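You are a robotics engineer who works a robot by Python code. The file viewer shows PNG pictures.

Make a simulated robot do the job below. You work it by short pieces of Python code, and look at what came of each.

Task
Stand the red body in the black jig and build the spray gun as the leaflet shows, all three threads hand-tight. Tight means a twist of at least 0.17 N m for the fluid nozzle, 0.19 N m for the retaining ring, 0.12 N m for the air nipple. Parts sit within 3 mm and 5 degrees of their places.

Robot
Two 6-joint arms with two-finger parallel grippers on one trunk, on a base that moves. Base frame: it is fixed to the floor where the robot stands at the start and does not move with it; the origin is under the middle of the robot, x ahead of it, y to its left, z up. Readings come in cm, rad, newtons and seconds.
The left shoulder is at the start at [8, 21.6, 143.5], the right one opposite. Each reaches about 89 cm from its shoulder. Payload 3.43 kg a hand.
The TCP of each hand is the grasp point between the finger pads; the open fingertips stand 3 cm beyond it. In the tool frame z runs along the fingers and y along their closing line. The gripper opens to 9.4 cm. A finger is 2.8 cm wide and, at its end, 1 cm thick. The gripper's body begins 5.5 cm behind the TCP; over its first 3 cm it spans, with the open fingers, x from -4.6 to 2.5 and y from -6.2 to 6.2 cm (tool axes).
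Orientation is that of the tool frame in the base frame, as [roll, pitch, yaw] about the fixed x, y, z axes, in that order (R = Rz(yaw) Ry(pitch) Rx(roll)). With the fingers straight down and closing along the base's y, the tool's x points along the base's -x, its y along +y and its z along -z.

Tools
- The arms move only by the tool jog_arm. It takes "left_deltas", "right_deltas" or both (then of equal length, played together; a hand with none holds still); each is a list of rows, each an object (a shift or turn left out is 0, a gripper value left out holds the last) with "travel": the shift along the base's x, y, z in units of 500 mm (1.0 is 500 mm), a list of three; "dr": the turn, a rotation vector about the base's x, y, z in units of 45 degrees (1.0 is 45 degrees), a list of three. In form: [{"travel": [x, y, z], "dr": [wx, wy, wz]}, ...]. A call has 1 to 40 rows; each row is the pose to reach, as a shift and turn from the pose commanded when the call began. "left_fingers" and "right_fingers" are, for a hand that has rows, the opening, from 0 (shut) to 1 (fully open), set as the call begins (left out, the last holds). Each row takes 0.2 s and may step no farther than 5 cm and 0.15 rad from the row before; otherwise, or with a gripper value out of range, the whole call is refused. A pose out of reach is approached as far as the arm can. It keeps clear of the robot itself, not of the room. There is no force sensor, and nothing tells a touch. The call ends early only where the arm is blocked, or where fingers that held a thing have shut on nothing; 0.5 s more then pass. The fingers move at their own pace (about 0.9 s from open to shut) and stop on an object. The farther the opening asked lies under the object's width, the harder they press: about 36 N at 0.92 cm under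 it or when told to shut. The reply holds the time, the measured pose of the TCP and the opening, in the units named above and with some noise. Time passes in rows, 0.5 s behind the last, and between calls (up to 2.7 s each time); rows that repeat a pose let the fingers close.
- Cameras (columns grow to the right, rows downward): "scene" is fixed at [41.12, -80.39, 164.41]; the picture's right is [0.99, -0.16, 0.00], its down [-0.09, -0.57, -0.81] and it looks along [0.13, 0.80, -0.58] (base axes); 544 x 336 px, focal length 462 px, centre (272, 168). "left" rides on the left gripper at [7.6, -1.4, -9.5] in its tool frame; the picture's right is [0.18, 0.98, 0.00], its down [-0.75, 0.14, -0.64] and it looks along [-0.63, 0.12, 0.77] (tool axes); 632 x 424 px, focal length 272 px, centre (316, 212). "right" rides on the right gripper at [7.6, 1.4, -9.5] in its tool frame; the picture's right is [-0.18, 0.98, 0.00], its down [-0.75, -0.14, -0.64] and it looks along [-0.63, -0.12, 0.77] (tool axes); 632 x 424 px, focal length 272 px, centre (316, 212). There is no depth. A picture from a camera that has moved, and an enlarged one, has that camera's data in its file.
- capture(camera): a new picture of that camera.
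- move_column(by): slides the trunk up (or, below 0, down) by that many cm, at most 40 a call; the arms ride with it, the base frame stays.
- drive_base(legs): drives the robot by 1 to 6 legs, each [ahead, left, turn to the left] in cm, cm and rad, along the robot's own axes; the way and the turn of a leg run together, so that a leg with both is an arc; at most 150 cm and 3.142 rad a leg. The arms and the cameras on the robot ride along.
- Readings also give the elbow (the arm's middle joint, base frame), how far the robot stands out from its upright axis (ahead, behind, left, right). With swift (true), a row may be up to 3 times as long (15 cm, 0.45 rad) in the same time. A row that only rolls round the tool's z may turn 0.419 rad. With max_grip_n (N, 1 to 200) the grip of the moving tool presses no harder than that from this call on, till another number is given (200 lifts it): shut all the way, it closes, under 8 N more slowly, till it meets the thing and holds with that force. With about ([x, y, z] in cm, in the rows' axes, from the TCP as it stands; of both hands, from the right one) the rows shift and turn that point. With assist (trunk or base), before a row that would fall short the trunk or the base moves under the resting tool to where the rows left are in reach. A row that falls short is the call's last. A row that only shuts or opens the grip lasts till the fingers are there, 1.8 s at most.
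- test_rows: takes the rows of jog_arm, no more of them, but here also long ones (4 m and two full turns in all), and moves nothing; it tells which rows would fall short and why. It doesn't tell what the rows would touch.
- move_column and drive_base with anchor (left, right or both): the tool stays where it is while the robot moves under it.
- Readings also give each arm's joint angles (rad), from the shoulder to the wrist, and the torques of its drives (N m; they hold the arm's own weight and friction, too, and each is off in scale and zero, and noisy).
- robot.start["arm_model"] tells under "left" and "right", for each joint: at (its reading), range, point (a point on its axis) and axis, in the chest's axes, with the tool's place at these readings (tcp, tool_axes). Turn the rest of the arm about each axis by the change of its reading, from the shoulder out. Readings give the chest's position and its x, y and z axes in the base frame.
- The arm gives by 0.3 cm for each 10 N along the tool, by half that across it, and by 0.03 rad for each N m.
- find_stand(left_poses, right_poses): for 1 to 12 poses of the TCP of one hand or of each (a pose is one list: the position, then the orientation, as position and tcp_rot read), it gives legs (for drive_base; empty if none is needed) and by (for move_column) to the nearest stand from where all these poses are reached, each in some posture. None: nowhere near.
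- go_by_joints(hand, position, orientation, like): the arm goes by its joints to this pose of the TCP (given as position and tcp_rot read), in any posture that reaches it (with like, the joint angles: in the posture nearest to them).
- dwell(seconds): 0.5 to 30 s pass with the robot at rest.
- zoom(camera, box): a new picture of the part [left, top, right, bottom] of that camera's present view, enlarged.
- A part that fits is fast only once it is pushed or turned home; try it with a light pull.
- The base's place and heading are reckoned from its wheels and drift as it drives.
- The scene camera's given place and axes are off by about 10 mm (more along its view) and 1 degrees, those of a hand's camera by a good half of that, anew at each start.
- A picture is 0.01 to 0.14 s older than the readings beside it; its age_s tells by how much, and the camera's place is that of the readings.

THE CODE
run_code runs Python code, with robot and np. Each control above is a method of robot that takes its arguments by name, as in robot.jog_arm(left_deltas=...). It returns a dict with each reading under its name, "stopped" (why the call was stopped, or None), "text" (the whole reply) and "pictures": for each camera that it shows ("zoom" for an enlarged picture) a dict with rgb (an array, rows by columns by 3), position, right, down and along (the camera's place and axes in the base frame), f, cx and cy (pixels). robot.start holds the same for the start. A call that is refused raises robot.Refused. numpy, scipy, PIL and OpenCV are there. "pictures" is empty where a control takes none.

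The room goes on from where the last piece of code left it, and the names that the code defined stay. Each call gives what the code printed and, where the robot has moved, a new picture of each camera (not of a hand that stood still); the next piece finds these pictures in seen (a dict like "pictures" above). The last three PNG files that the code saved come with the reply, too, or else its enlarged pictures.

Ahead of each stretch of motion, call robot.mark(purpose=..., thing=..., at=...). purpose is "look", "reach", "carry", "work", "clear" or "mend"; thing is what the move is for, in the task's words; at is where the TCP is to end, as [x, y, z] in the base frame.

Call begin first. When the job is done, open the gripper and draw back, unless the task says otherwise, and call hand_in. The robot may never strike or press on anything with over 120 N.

Request:
begin()

```text
The code runs in /workdir/runs/start0.
clock: 0.0
left_position: [58.24, 31.2, 100.02]
left_tcp_rot: [-3.141, 0.001, -3.137]
left_grip_width: 9.43
left_joint angles: [0.19, 0.485, 0.0, 1.435, 0.0, -1.918, -0.188]
left_joint torques: [-0.89, 16.84, 0.69, 7.45, -0.03, -0.35, 0.16]
left_elbow: [27.86, 25.4, 113.29]
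right_position: [49.84, -51.63, 99.87]
right_tcp_rot: [-3.141, 0.0, -3.141]
right_grip_width: 9.41
right_joint angles: [0.623, 0.487, 0.0, 1.428, 0.0, -1.916, -0.623]
right_joint torques: [-1.26, 15.56, -2.25, 5.34, 0.05, 0.27, -0.4]
right_elbow: [24.46, -33.39, 113.03]
trunk travel left (down, up): [-76.6, 7.4]
robot x, y, heading: [0.11, -0.06, 0.003]
stands out: [63.0, 33.2, 37.5, 57.7]
chest position: [0.1, 0.06, 143.44]
chest axes: [[1.0, 0.0, -0.0003], [0.0, 1.0, 0.0], [0.0003, 0.0, 1.0]]
at 0 s; pictures: scene, right, left
```

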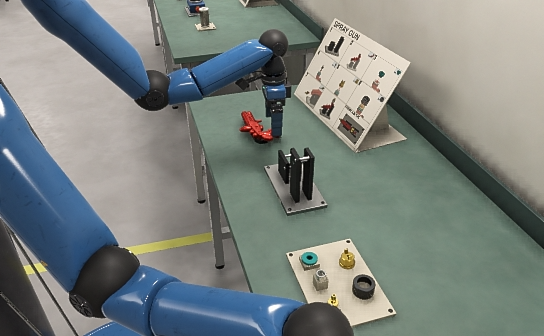

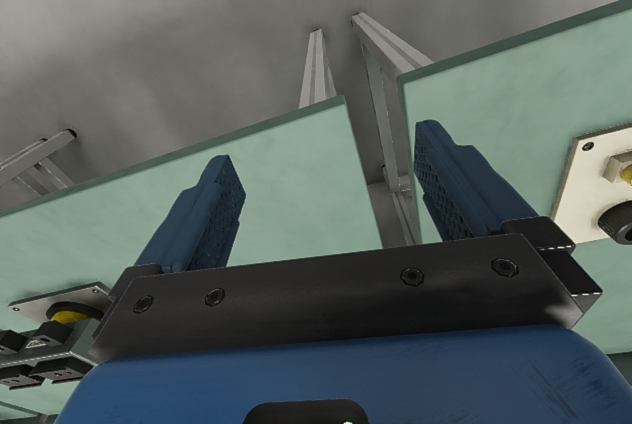

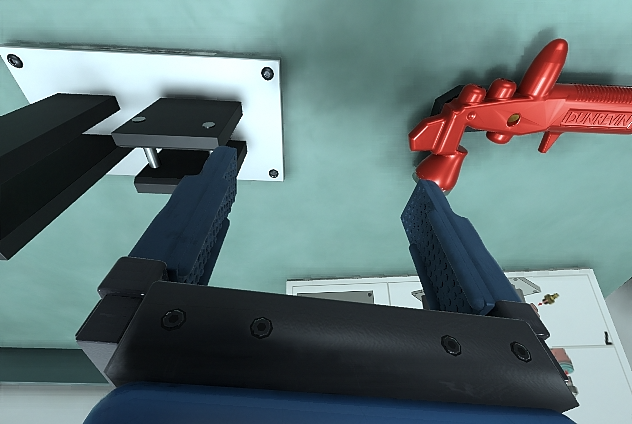

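```python
from PIL import Image
import os
def save(p,name,scale=1):
    im=Image.fromarray(p['rgb'])
    if scale!=1: im=im.resize((int(im.width*scale),int(im.height*scale)),Image.LANCZOS)
    im.save(name)
def zoom(cam,box,name=None,scale=1):
    r=robot.zoom(camera=cam,box=box)
    p=r['pictures']['zoom']
    if name: save(p,name,scale)
    return p
z1=zoom('scene',[290,10,420,155],'leaf.png')
print(z1['rgb'].shape,{k:v for k,v in z1.items() if k!='rgb'})
z2=zoom('scene',[275,230,405,330],'tray.png')
z3=zoom('scene',[225,95,345,220],'jig.png')
print(robot.start.keys())
print(robot.start['arm_model'])
```

```text
(336, 544, 3) {'position': array([ 41.12, -80.39, 164.41]), 'right': array([ 0.9876, -0.1568,  0.    ]), 'down': array([-0.0911, -0.5738, -0.8139]), 'along': array([ 0.1276,  0.8038, -0.581 ]), 'f': 1069.6, 'cx': 79.7, 'cy': 366.1, 'age_s': 0.09}
dict_keys(['stopped', 'text', 'clock', 'left_position', 'left_tcp_rot', 'left_grip_width', 'left_joint angles', 'left_joint torques', 'left_elbow', 'right_position', 'right_tcp_rot', 'right_grip_width', 'right_joint angles', 'right_joint torques', 'right_elbow', 'trunk travel left (down, up)', 'robot x, y, heading', 'stands out', 'chest position', 'chest axes', 'pictures', 'arm_model'])
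{'left': {'at': [0.19042, 0.4845, 0.0, 1.43414, 0.00017, -1.91864, -0.18937], 'range': [[-1.8675, 1.8675], [-1.15192, 2.16421], [0.0, 0.0], [0.03491, 2.56563], [-2.86234, 2.86234], [-2.00713, 2.00713], [-3.00197, 3.00197]], 'point': [[7.96, 21.57, 10.21], [7.96, 21.57, 0.02], [12.94, 22.53, -9.6], [27.76, 25.38, -30.32], [38.38, 27.43, -30.34], [58.31, 31.28, -22.97], [58.32, 31.28, -29.97]], 'axis': [[-0.0003, 0.0, 1.0], [0.1893, -0.9819, 0.0001], [0.0, 0.0, 0.0], [0.1893, -0.9819, 0.0001], [-0.923, -0.178, -0.3411], [0.1893, -0.9819, 0.0002], [-0.0003, 0.0002, 1.0]], 'slides': [False, False, False, False, False, False, False], 'tcp': [58.32, 31.27, -43.47], 'tool_axes': [[-1.0, -0.0012, -0.0003], [-0.0012, 1.0, -0.0002], [0.0003, -0.0002, -1.0]]}, 'right': {'at': [0.62238, 0.48764, 0.0, 1.4282, -0.00017, -1.91585, -0.62238], 'range': [[-1.8675, 1.8675], [-1.15192, 2.16421], [0.0, 0.0], [0.03491, 2.56563], [-2.86234, 2.86234], [-2.00713, 2.00713], [-3.00197, 3.00197]], 'point': [[7.96, -21.56, 10.21], [7.96, -21.56, 0.02], [12.1, -24.53, -9.58], [24.42, -33.36, -30.26], [33.21, -39.67, -30.3], [49.72, -51.52, -22.99], [49.72, -51.52, -29.99]], 'axis': [[0.0003, 0.0, -1.0], [-0.583, -0.8125, -0.0001], [0.0, 0.0, 0.0], [-0.583, -0.8125, -0.0001], [0.7645, -0.5486, 0.3384], [-0.583, -0.8125, 0.0], [0.0002, -0.0001, -1.0]], 'slides': [False, False, False, False, False, False, False], 'tcp': [49.72, -51.52, -43.49], 'tool_axes': [[-1.0, 0.0001, -0.0002], [0.0001, 1.0, -0.0001], [0.0002, -0.0001, -1.0]]}}
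at 0 s; pictures: leaf.png, tray.png, jig.png
```

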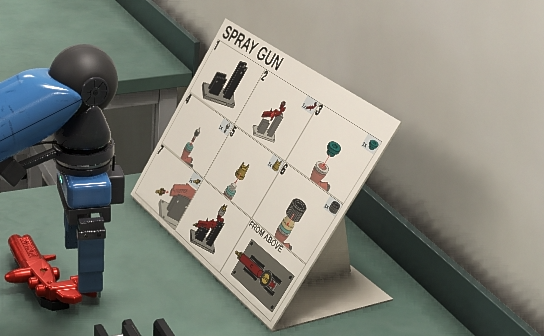

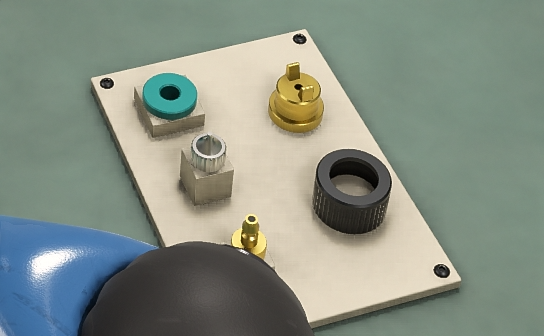

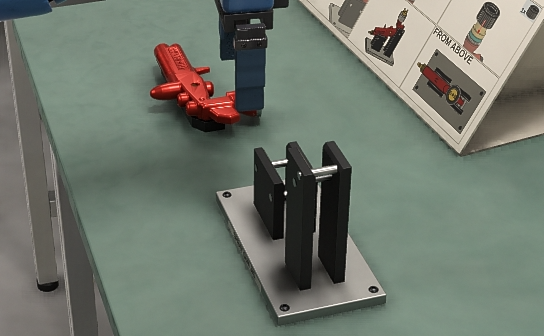

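```python
def zz(cam,cx,cy,w,name,scale=2):
    if cam=='scene': h=w*336/544
    else: h=w*424/632
    return zoom(cam,[cx-w/2,cy-h/2,cx+w/2,cy+h/2],name,scale)
a=zz('scene',348,50,90,'a.png')
b=zz('scene',382,85,90,'b.png')
c=zz('scene',328,88,90,'c.png')
print(a['f'])
```

```text
2789.4
at 0 s; pictures: a.png, b.png, c.png
```

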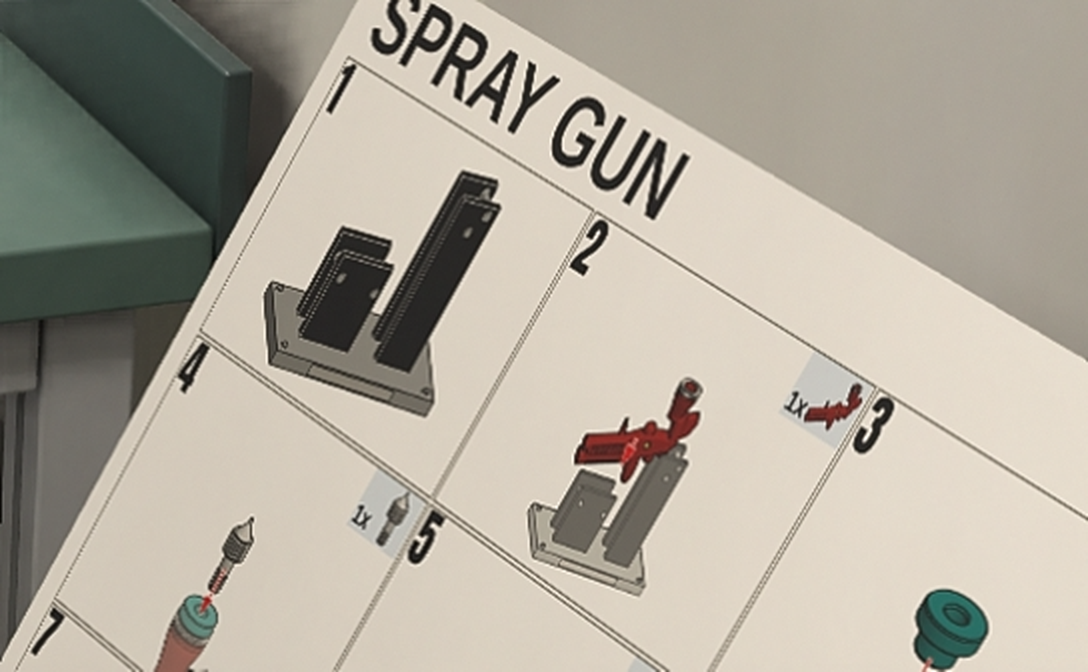

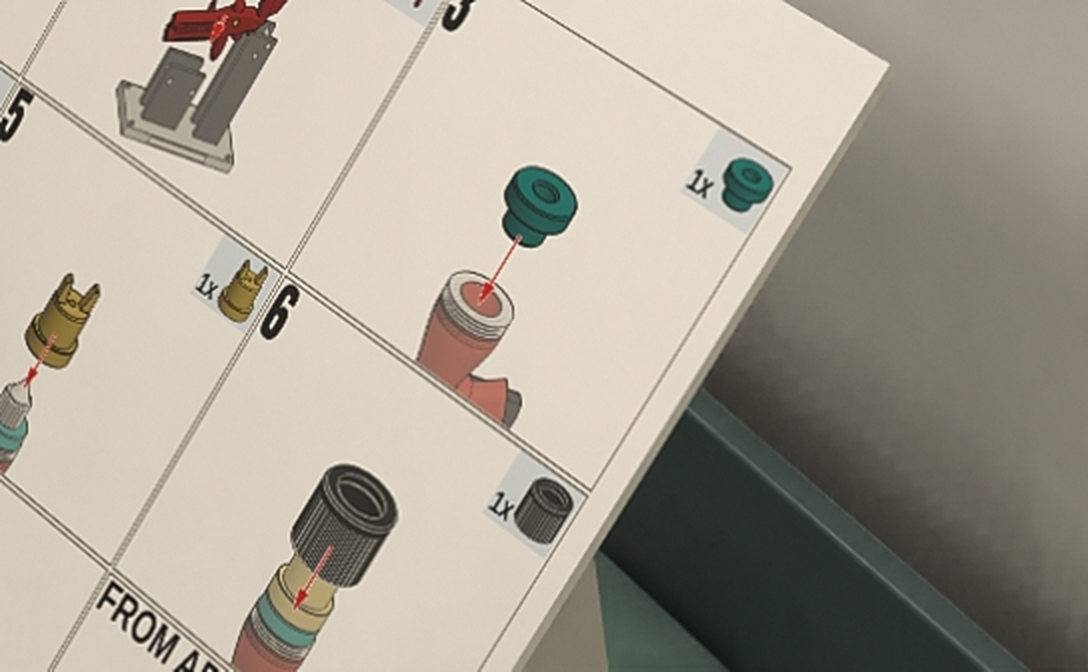

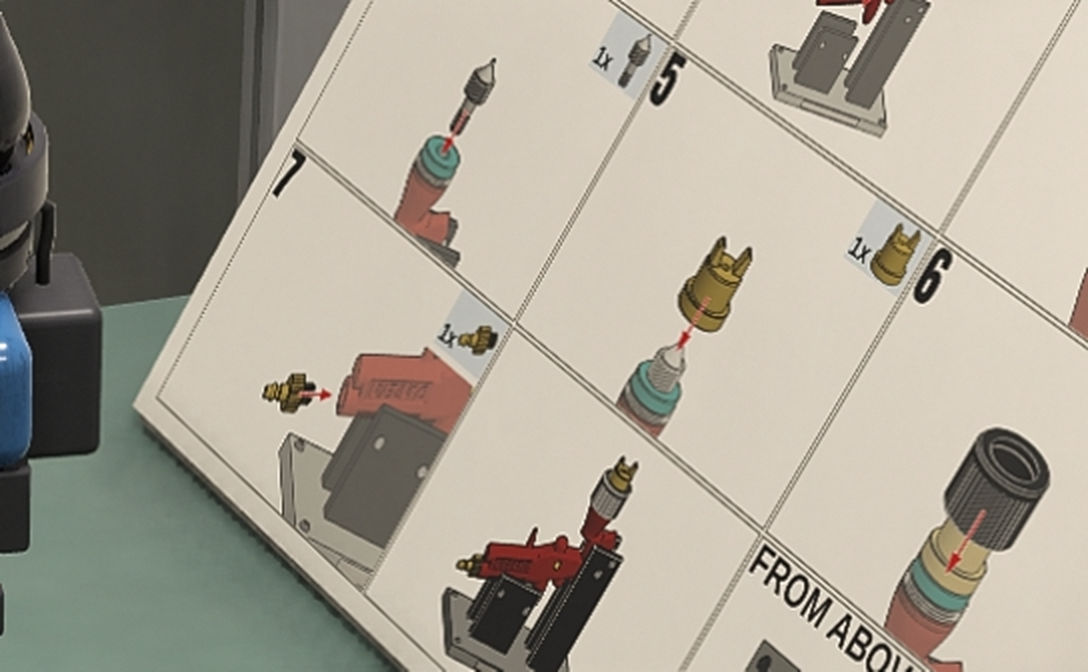

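```python
import cv2
# mosaic of the leaflet at 6x then rectify
S=6
def mosaic(cam,x0,y0,x1,y1,S=6):
    W,H=(544,336) if cam=='scene' else (632,424)
    w,h=W/S,H/S
    out=np.zeros((int((y1-y0)*S),int((x1-x0)*S),3),np.uint8)
    f0=462 if cam=='scene' else 272
    base=robot.capture(camera=cam)['pictures'][cam]
    xs=np.arange(x0,x1,w*0.9); ys=np.arange(y0,y1,h*0.9)
    for y in ys:
        for x in xs:
            xx=min(x,W-w); yy=min(y,H-h)
            p=zoom(cam,[xx,yy,xx+w,yy+h])
            s=p['f']/base['f']
            # u_out=((u-cx)/s+cx0-x0)*S
            M=np.array([[S/s,0,(-p['cx']/s+base['cx']-x0)*S],[0,S/s,(-p['cy']/s+base['cy']-y0)*S]])
            im=cv2.warpAffine(p['rgb'],M,(out.shape[1],out.shape[0]),flags=cv2.INTER_CUBIC)
            m=cv2.warpAffine(np.full(p['rgb'].shape[:2],255,np.uint8),M,(out.shape[1],out.shape[0]))
            m=cv2.erode(m,np.ones((5,5)))>250
            out[m]=im[m]
    q=dict(base); q['rgb']=out; q['f']=base['f']*S; q['cx']=(base['cx']-x0)*S; q['cy']=(base['cy']-y0)*S
    return q
L=mosaic('scene',290,12,415,158)
src=np.float32([[335,18],[411,62],[357,151],[295,95]]); src=(src-[290,12])*6
H=cv2.getPerspectiveTransform(src.astype(np.float32),np.float32([[0,0],[1400,0],[1400,1200],[0,1200]]))
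R=cv2.warpPerspective(L['rgb'],H,(1400,1200),flags=cv2.INTER_CUBIC)
Image.fromarray(R).save('rect.png')
zz('scene',342,120,90,'b.png')
T=mosaic('scene',280,232,402,330); save(T,'tray.png',1.6)
```

```text
at 0 s; pictures: rect.png, b.png, tray.png
```

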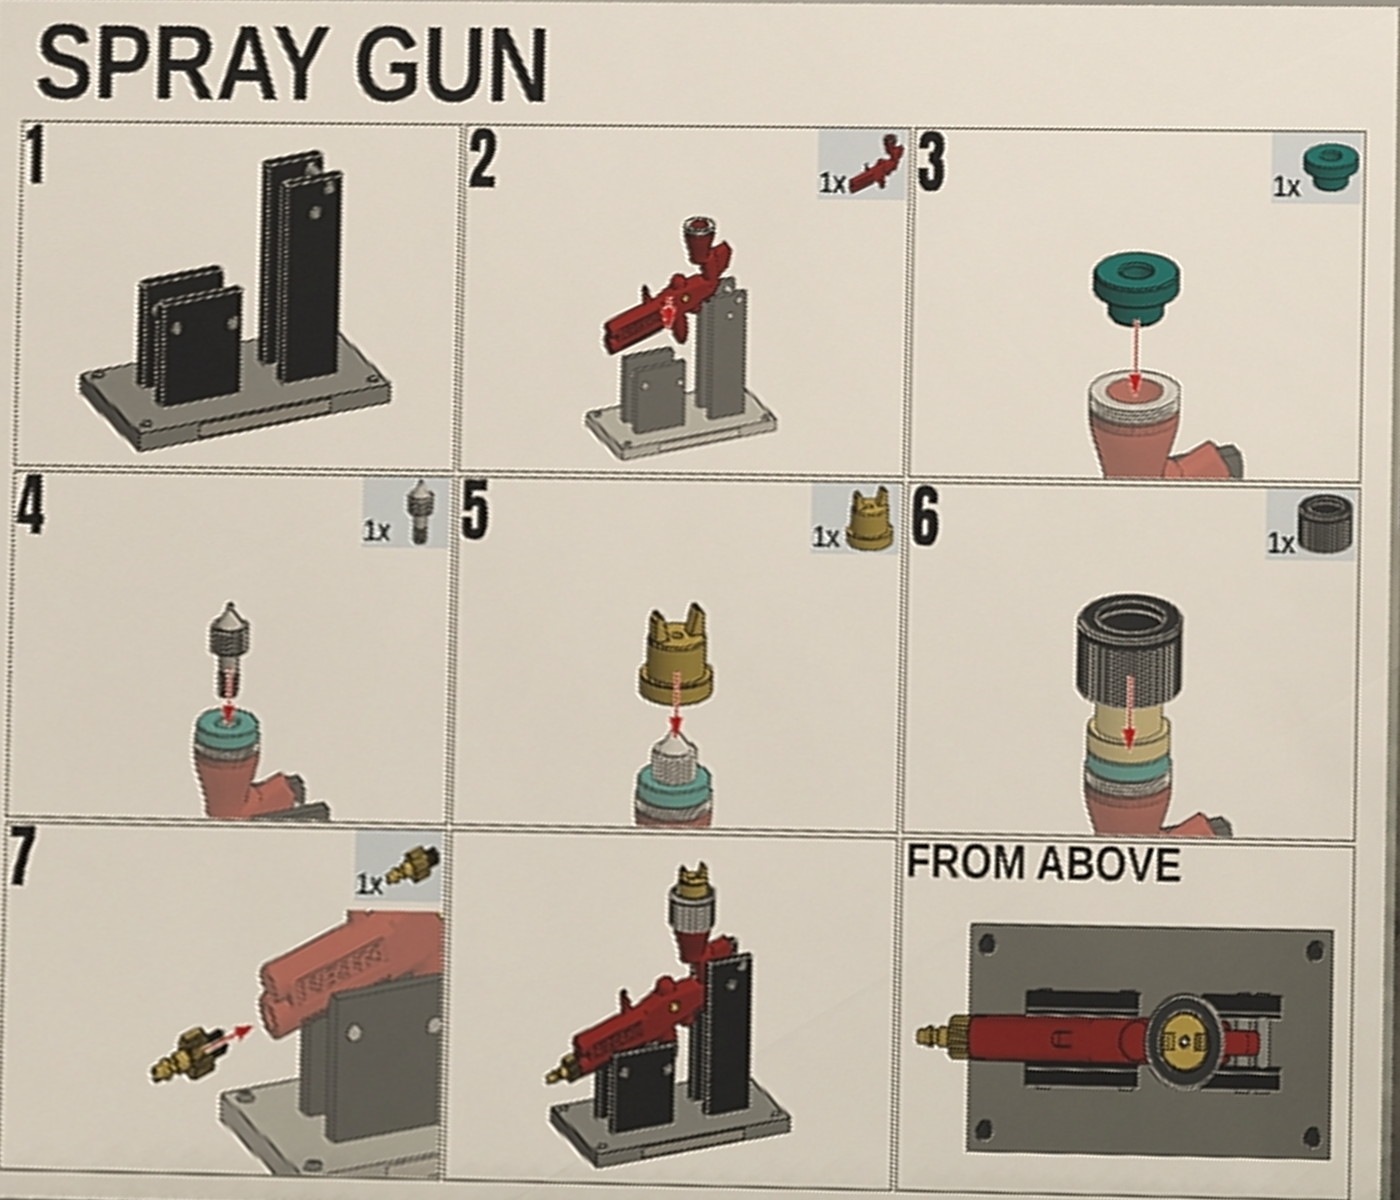

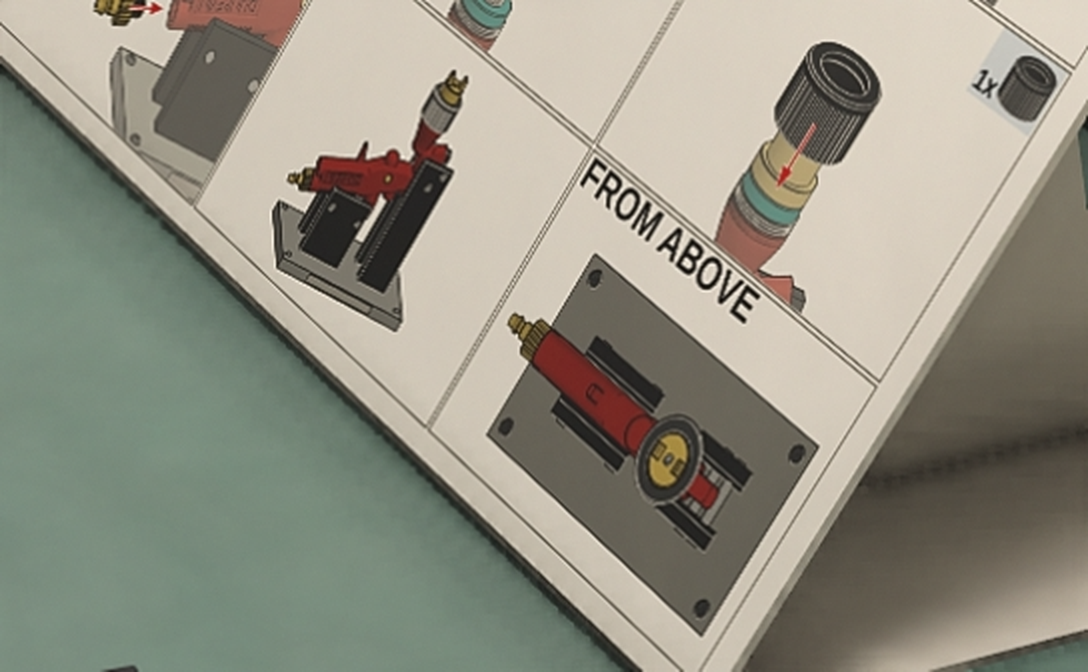

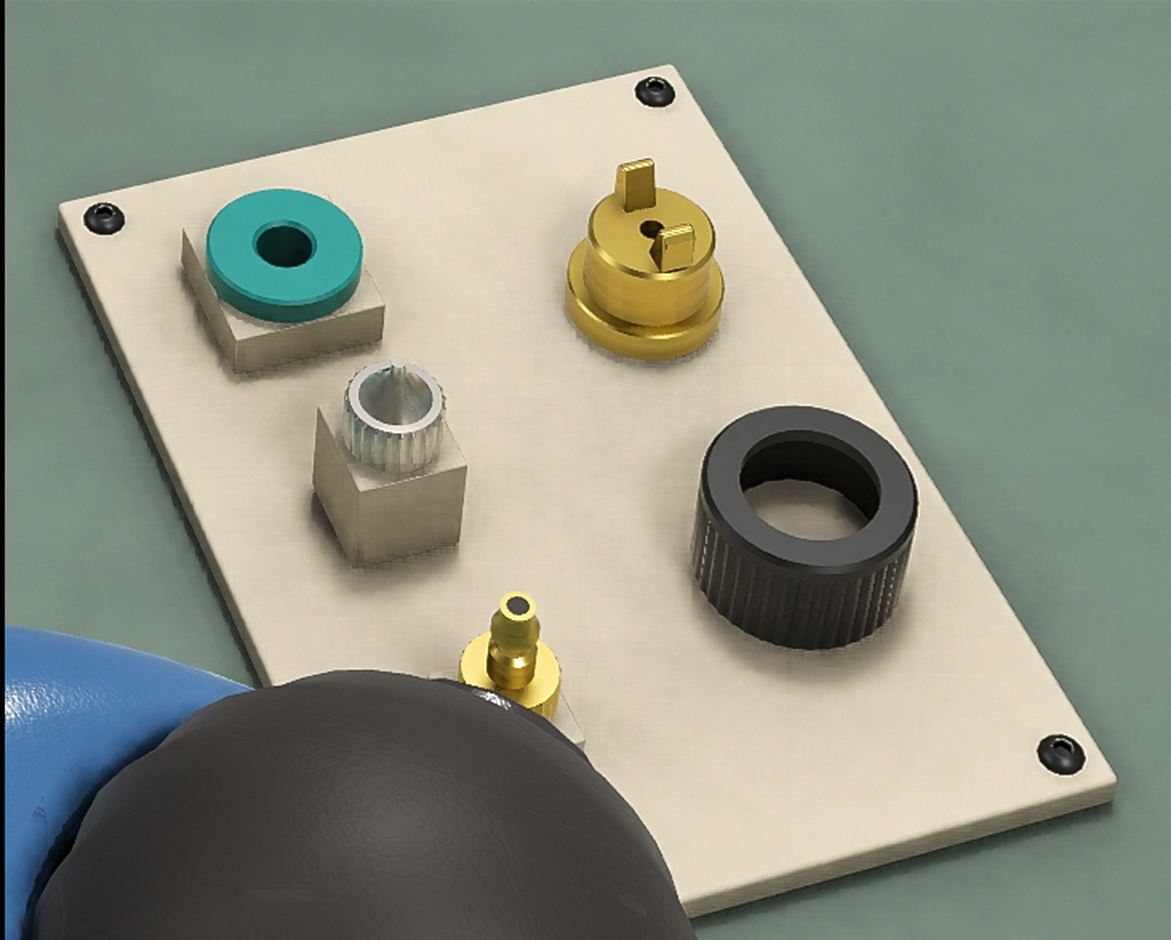

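```python
J0=mosaic('scene',232,100,340,220); save(J0,'a.png',1.7)
LB=mosaic('left',395,20,632,210,4); save(LB,'b.png',1.3)
LJ=mosaic('left',0,30,300,270,4); save(LJ,'c.png',1)
```

```text
at 0 s; pictures: a.png, b.png, c.png
```

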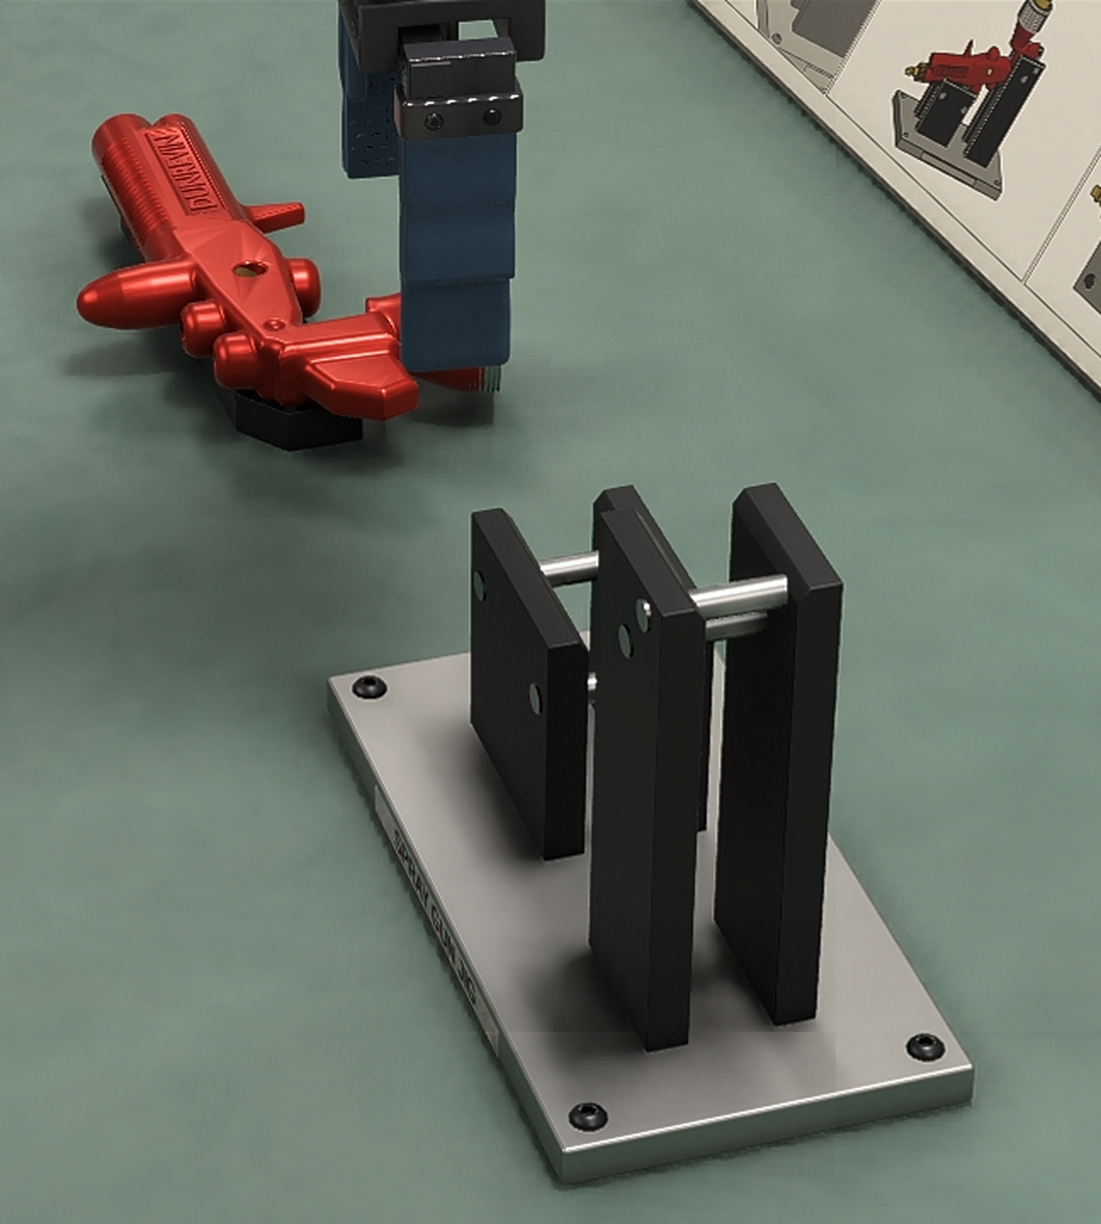

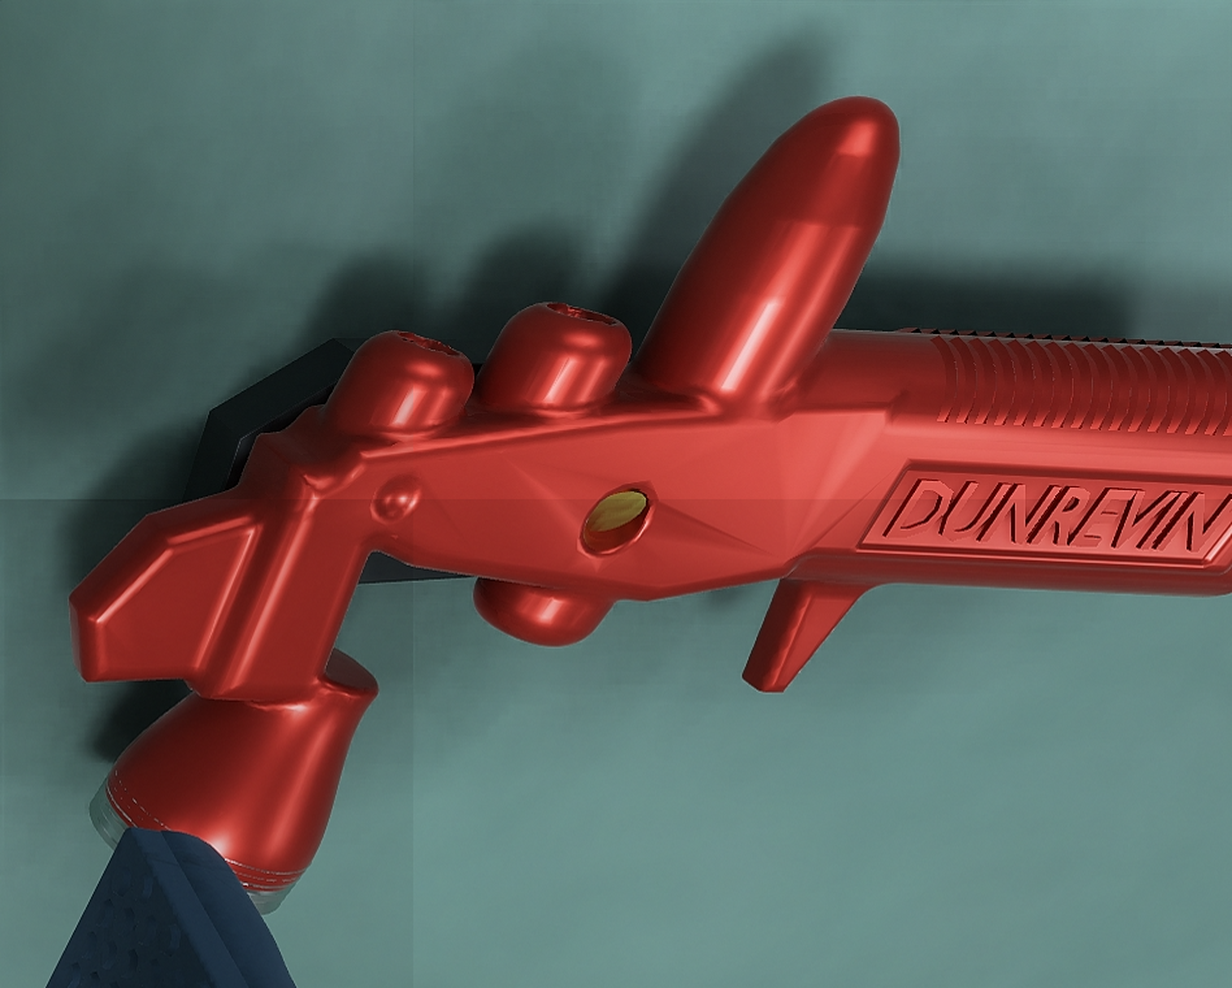

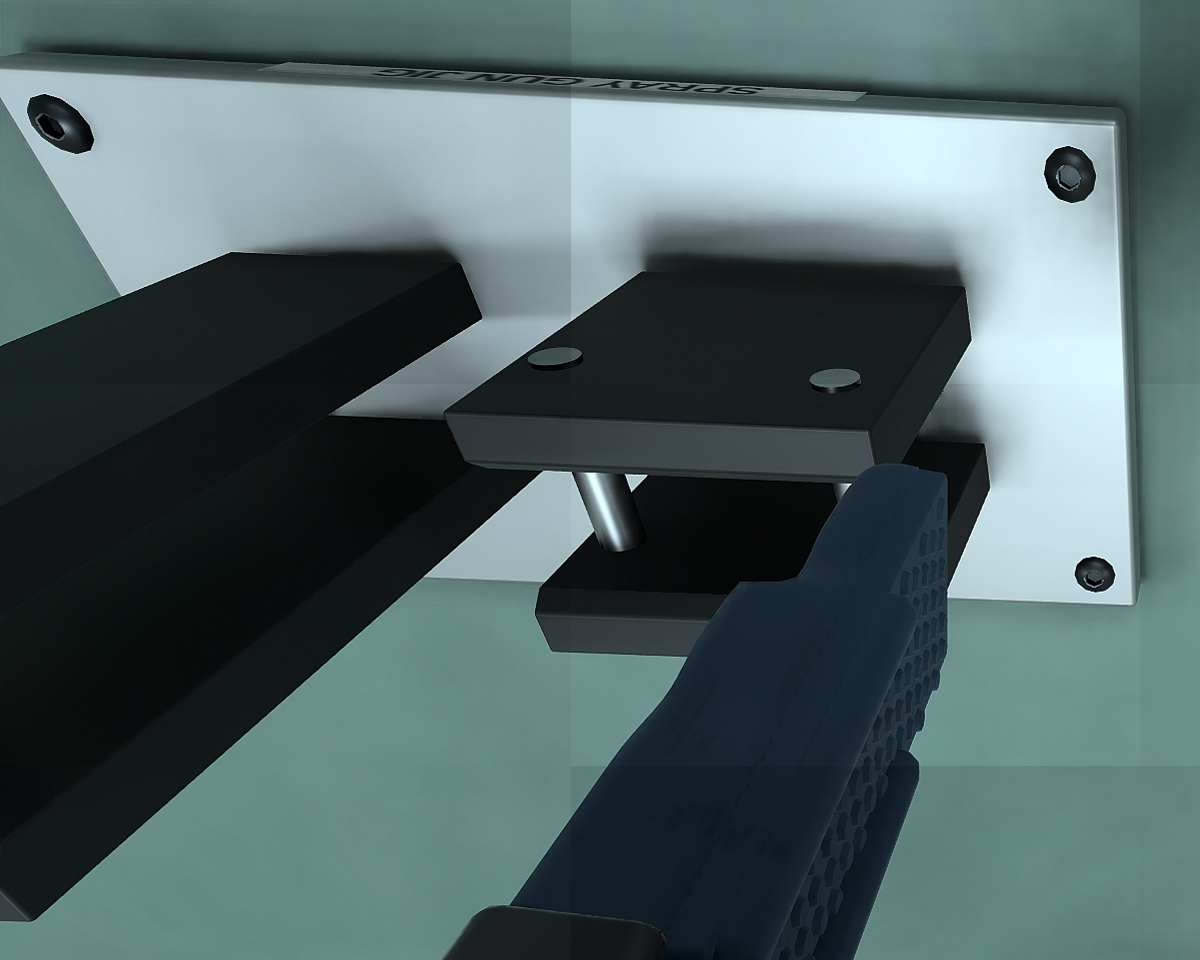

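```python
from scipy.spatial.transform import Rotation as Rot
np.set_printoptions(precision=3,suppress=True,linewidth=150)
def ray(p,u,v,s=1):
    u/=s; v/=s
    d=np.array(p['along'])+np.array(p['right'])*(u-p['cx'])/p['f']+np.array(p['down'])*(v-p['cy'])/p['f']
    return np.array(p['position'],float), d/np.linalg.norm(d)
def tri(*rays):
    A=np.zeros((3,3)); b=np.zeros(3)
    for o,d in rays:
        M=np.eye(3)-np.outer(d,d); A+=M; b+=M@o
    x=np.linalg.solve(A,b)
    return x,[round(float(np.linalg.norm(np.cross(x-o,d))),3) for o,d in rays]
def onz(r,z,ax=2):
    o,d=r; return o+d*(z-o[ax])/d[ax]
def proj(p,X,s=1):
    X=np.atleast_2d(X)-np.array(p['position'])
    z=X@np.array(p['along'])
    return np.stack([(X@np.array(p['right']))/z*p['f']+p['cx'],(X@np.array(p['down']))/z*p['f']+p['cy']],1)*s
for n,a,b in [('screw--',(588,1110),(50,125)),('screw-+',(369,681),(1069,177)),('corner-+',(328,679),(1118,122)),
  ('lowplate top -y',(548,648),(445,412)),('lowplate top +y',(471,513),(868,431)),('lowplate bot -y',(545,860),(640,272)),('lowplate bot+y',(471,722),(964,287)),
  ('pin+y',(479,585),(835,380)),('pin-y',(535,697),(555,357)),('tall bot -y',(648,1051),(232,252)),('tall bot +y',(590,945),(460,263))]:
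    print(n,tri(ray(J0,*a,1.7),ray(LJ,*b)))
for n,a,b in [('hole',(250,268),(616,519)),('rivet',(275,324),(396,500)),('tail',(80,300),(868,100)),('finger',(304,210),(765,688))]:
    print(n,tri(ray(J0,*a,1.7),ray(LB,*b,1.3)))
print({k:v for k,v in LB.items() if k!='rgb'})
```

```text
screw-- (array([59.567,  8.442, 86.669]), [0.274, 0.274])
screw-+ (array([56.83 , 27.253, 87.096]), [0.268, 0.268])
corner-+ (array([55.785, 28.037, 86.755]), [0.245, 0.245])
lowplate top -y (array([60.306, 18.822, 93.586]), [0.316, 0.316])
lowplate top +y (array([59.35 , 25.252, 93.736]), [0.318, 0.318])
lowplate bot -y (array([60.346, 18.787, 86.657]), [0.292, 0.292])
lowplate bot+y (array([59.409, 25.266, 86.744]), [0.298, 0.298])
pin+y (array([59.412, 24.257, 92.04 ]), [0.316, 0.316])
pin-y (array([60.105, 19.511, 91.554]), [0.322, 0.322])
tall bot -y (array([61.544, 10.67 , 86.472]), [0.305, 0.305])
tall bot +y (array([60.894, 15.158, 86.509]), [0.292, 0.292])
hole (array([55.817, 45.337, 90.214]), [0.314, 0.314])
rivet (array([56.204, 42.368, 89.92 ]), [0.303, 0.303])
tail (array([50.656, 45.33 , 89.69 ]), [0.144, 0.144])
finger (array([58.188, 50.505, 89.05 ]), [0.38, 0.38])
{'position': array([ 50.8 ,  29.84, 109.47]), 'right': array([-0.185,  0.983,  0.003]), 'down': array([0.754, 0.141, 0.641]), 'along': array([ 0.63 ,  0.121, -0.767]), 'f': 1088.0, 'cx': -316.0, 'cy': 768.0, 'age_s': 0.098}
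at 0 s; pictures: none, as the robot has not moved
```

```python
import time
t=time.time()
rs=[robot.capture(camera='left') for i in range(12)]
print(time.time()-t, rs[0].keys())
print(rs[0]['text'])
for k in ['left_position','left_tcp_rot','left_grip_width','left_joint angles','left_joint torques','robot x, y, heading','chest position','clock']:
    if k in rs[0]:
        a=np.array([r[k] for r in rs]); print(k,np.round(a.mean(0),4),np.round(a.std(0),4))
a=np.array([r['pictures']['left']['position'] for r in rs]); print(a.mean(0),a.std(0))
a=np.array([r['pictures']['left']['along'] for r in rs]); print(a.mean(0),a.std(0)*1000)
def ortho(p,O,U,V,nu,nv,ppc=40,grid=True):
    O,U,V=map(lambda a:np.array(a,float),(O,U,V))
    uu,vv=np.meshgrid(np.arange(int(nu*ppc))/ppc,np.arange(int(nv*ppc))/ppc)
    X=O+uu[...,None]*U+vv[...,None]*V
    uv=proj(p,X.reshape(-1,3)).reshape(uu.shape+(2,)).astype(np.float32)
    im=cv2.remap(p['rgb'],uv[...,0]-.5,uv[...,1]-.5,cv2.INTER_CUBIC)
    if grid:
        ov=im.copy()
        for i in range(int(nu)+1):
            cv2.line(ov,(int(i*ppc),0),(int(i*ppc),im.shape[0]),(255,255,255),1)
        for i in range(int(nv)+1):
            cv2.line(ov,(0,int(i*ppc)),(im.shape[1],int(i*ppc)),(255,255,255),1)
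        im=cv2.addWeighted(im,.75,ov,.25,0)
        for i in range(int(nu)+1): cv2.putText(im,'%.0f'%((O+i*U)@np.abs(U) if np.abs(U).max()>.9999 else i),(int(i*ppc)+2,12),0,.4,(255,255,0),1)
        for i in range(int(nv)+1): cv2.putText(im,'%.0f'%((O+i*V)@np.abs(V) if np.abs(V).max()>.9999 else i),(2,int(i*ppc)+12),0,.4,(255,255,0),1)
    return im
Image.fromarray(ortho(LB,[66,60,89],[0,-1,0],[-1,0,0],24,18,50)).save('a.png')
```

```text
3.3567655086517334 dict_keys(['stopped', 'text', 'taken', 'pictures'])
taken
[ 50.8   29.84 109.47] [0. 0. 0.]
[ 0.63   0.121 -0.767] [0. 0. 0.]
at 0 s; pictures: a.png
```

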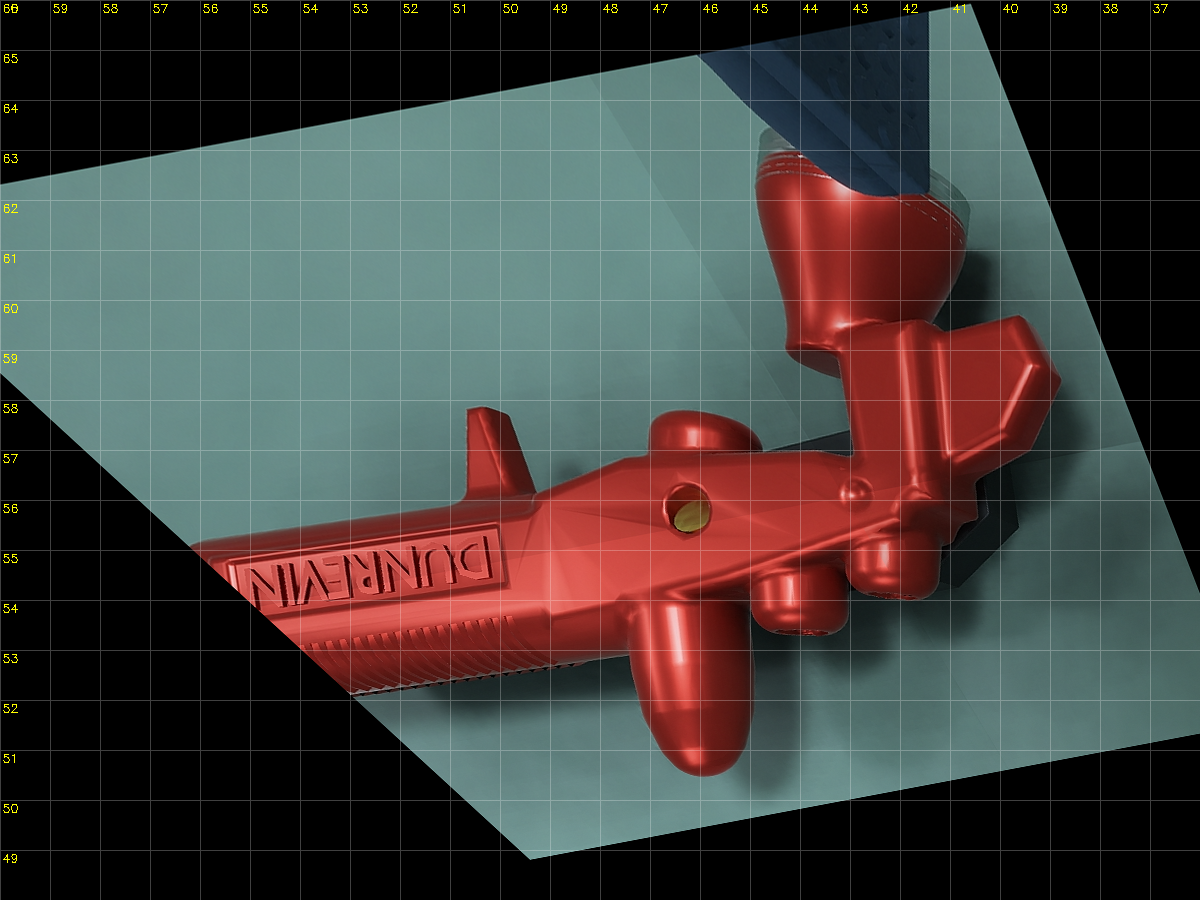

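```python
def onplane(r,P,n):
    o,d=r; n=np.array(n,float); return o+d*((np.array(P)-o)@n)/(d@n)
# rough shift of the scene camera so it passes through triangulated points
X,_=tri(ray(J0,648,1051,1.7),ray(LJ,232,252)); o,d=ray(J0,648,1051,1.7)
sh=(X-o)-((X-o)@d)*d
J1=dict(J0); J1['position']=J0['position']+sh
uJ=np.array([-0.1455,0.9894,0]); wJ=np.array([0.9894,0.1455,0]); P0=np.array([60.33,18.8,86.6])
for n,a in [('pinA',(643,612)),('pinB',(626,640)),('pinC',(535,697)),('pinD',(479,585)),('tall top -y',(665,616)),('tall top +y',(601,514)),('tall bot -y',(648,1051)),('tall bot +y',(590,945)),('low top-y',(548,648)),('low top +y',(471,513)),('low bot -y',(545,860)),('lowbot+y',(471,722))]:
    X=onplane(ray(J1,*a,1.7),P0,wJ); print(n,X,round((X-P0)@uJ,2),round(X[2],2))
for n,a in [('t1',(648,1051)),('t2',(688,1044)),('t3',(776,1025)),('t4',(815,1019)),('l1',(545,860)),('l2',(584,853)),('l4',(705,830)),('c--',(563,1152)),('c+-',(973,1067)),('c-+',(328,679))]:
    X=onz(ray(J1,*a,1.7),86.55); print(n,X,round((X-P0)@uJ,2),round((X-P0)@wJ,2))
Image.fromarray(ortho(J1,[66,62,89],[0,-1,0],[-1,0,0],26,18,45)).save('a.png')
Image.fromarray(cv2.resize(R[840:1180,520:820],None,fx=3,fy=3,interpolation=cv2.INTER_CUBIC)).save('b.png')
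LL=mosaic('left',280,260,632,424,4); Image.fromarray(LL['rgb'][::-1,::-1]).save('c.png')
```

```text
pinA [61.319 12.078 99.241] -6.79 99.24
pinB [61.157 13.178 97.67 ] -5.68 97.67
pinC [60.177 19.84  91.341] 1.05 91.34
pinD [59.476 24.608 91.823] 5.87 91.82
tall top -y [ 61.536  10.603 100.104] -8.29 100.1
tall top +y [ 60.859  15.204 100.115] -3.64 100.12
tall bot -y [61.533 10.62  86.514] -8.27 86.51
tall bot +y [60.873 15.107 86.542] -3.73 86.54
low top-y [60.316 18.894 93.572] 0.1 93.57
low top +y [59.366 25.355 93.707] 6.63 93.71
low bot -y [60.333 18.776 86.655] -0.02 86.66
lowbot+y [59.391 25.183 86.793] 6.45 86.79
t1 [61.523 10.579 86.55 ] -8.31 -0.02
t2 [62.596 10.692 86.55 ] -8.35 1.06
t3 [65.001 11.086 86.55 ] -8.31 3.5
t4 [66.053 11.166 86.55 ] -8.39 4.55
l1 [60.36  18.911 86.55 ] 0.11 0.05
l2 [61.461 19.052 86.55 ] 0.08 1.16
l4 [64.918 19.548 86.55 ] 0.07 4.65
c-- [58.647  7.056 86.55 ] -11.37 -3.37
c+- [69.608  8.65  86.55 ] -11.39 7.7
c-+ [55.769 28.22  86.55 ] 9.98 -3.14
at 0 s; pictures: a.png, b.png, c.png
```

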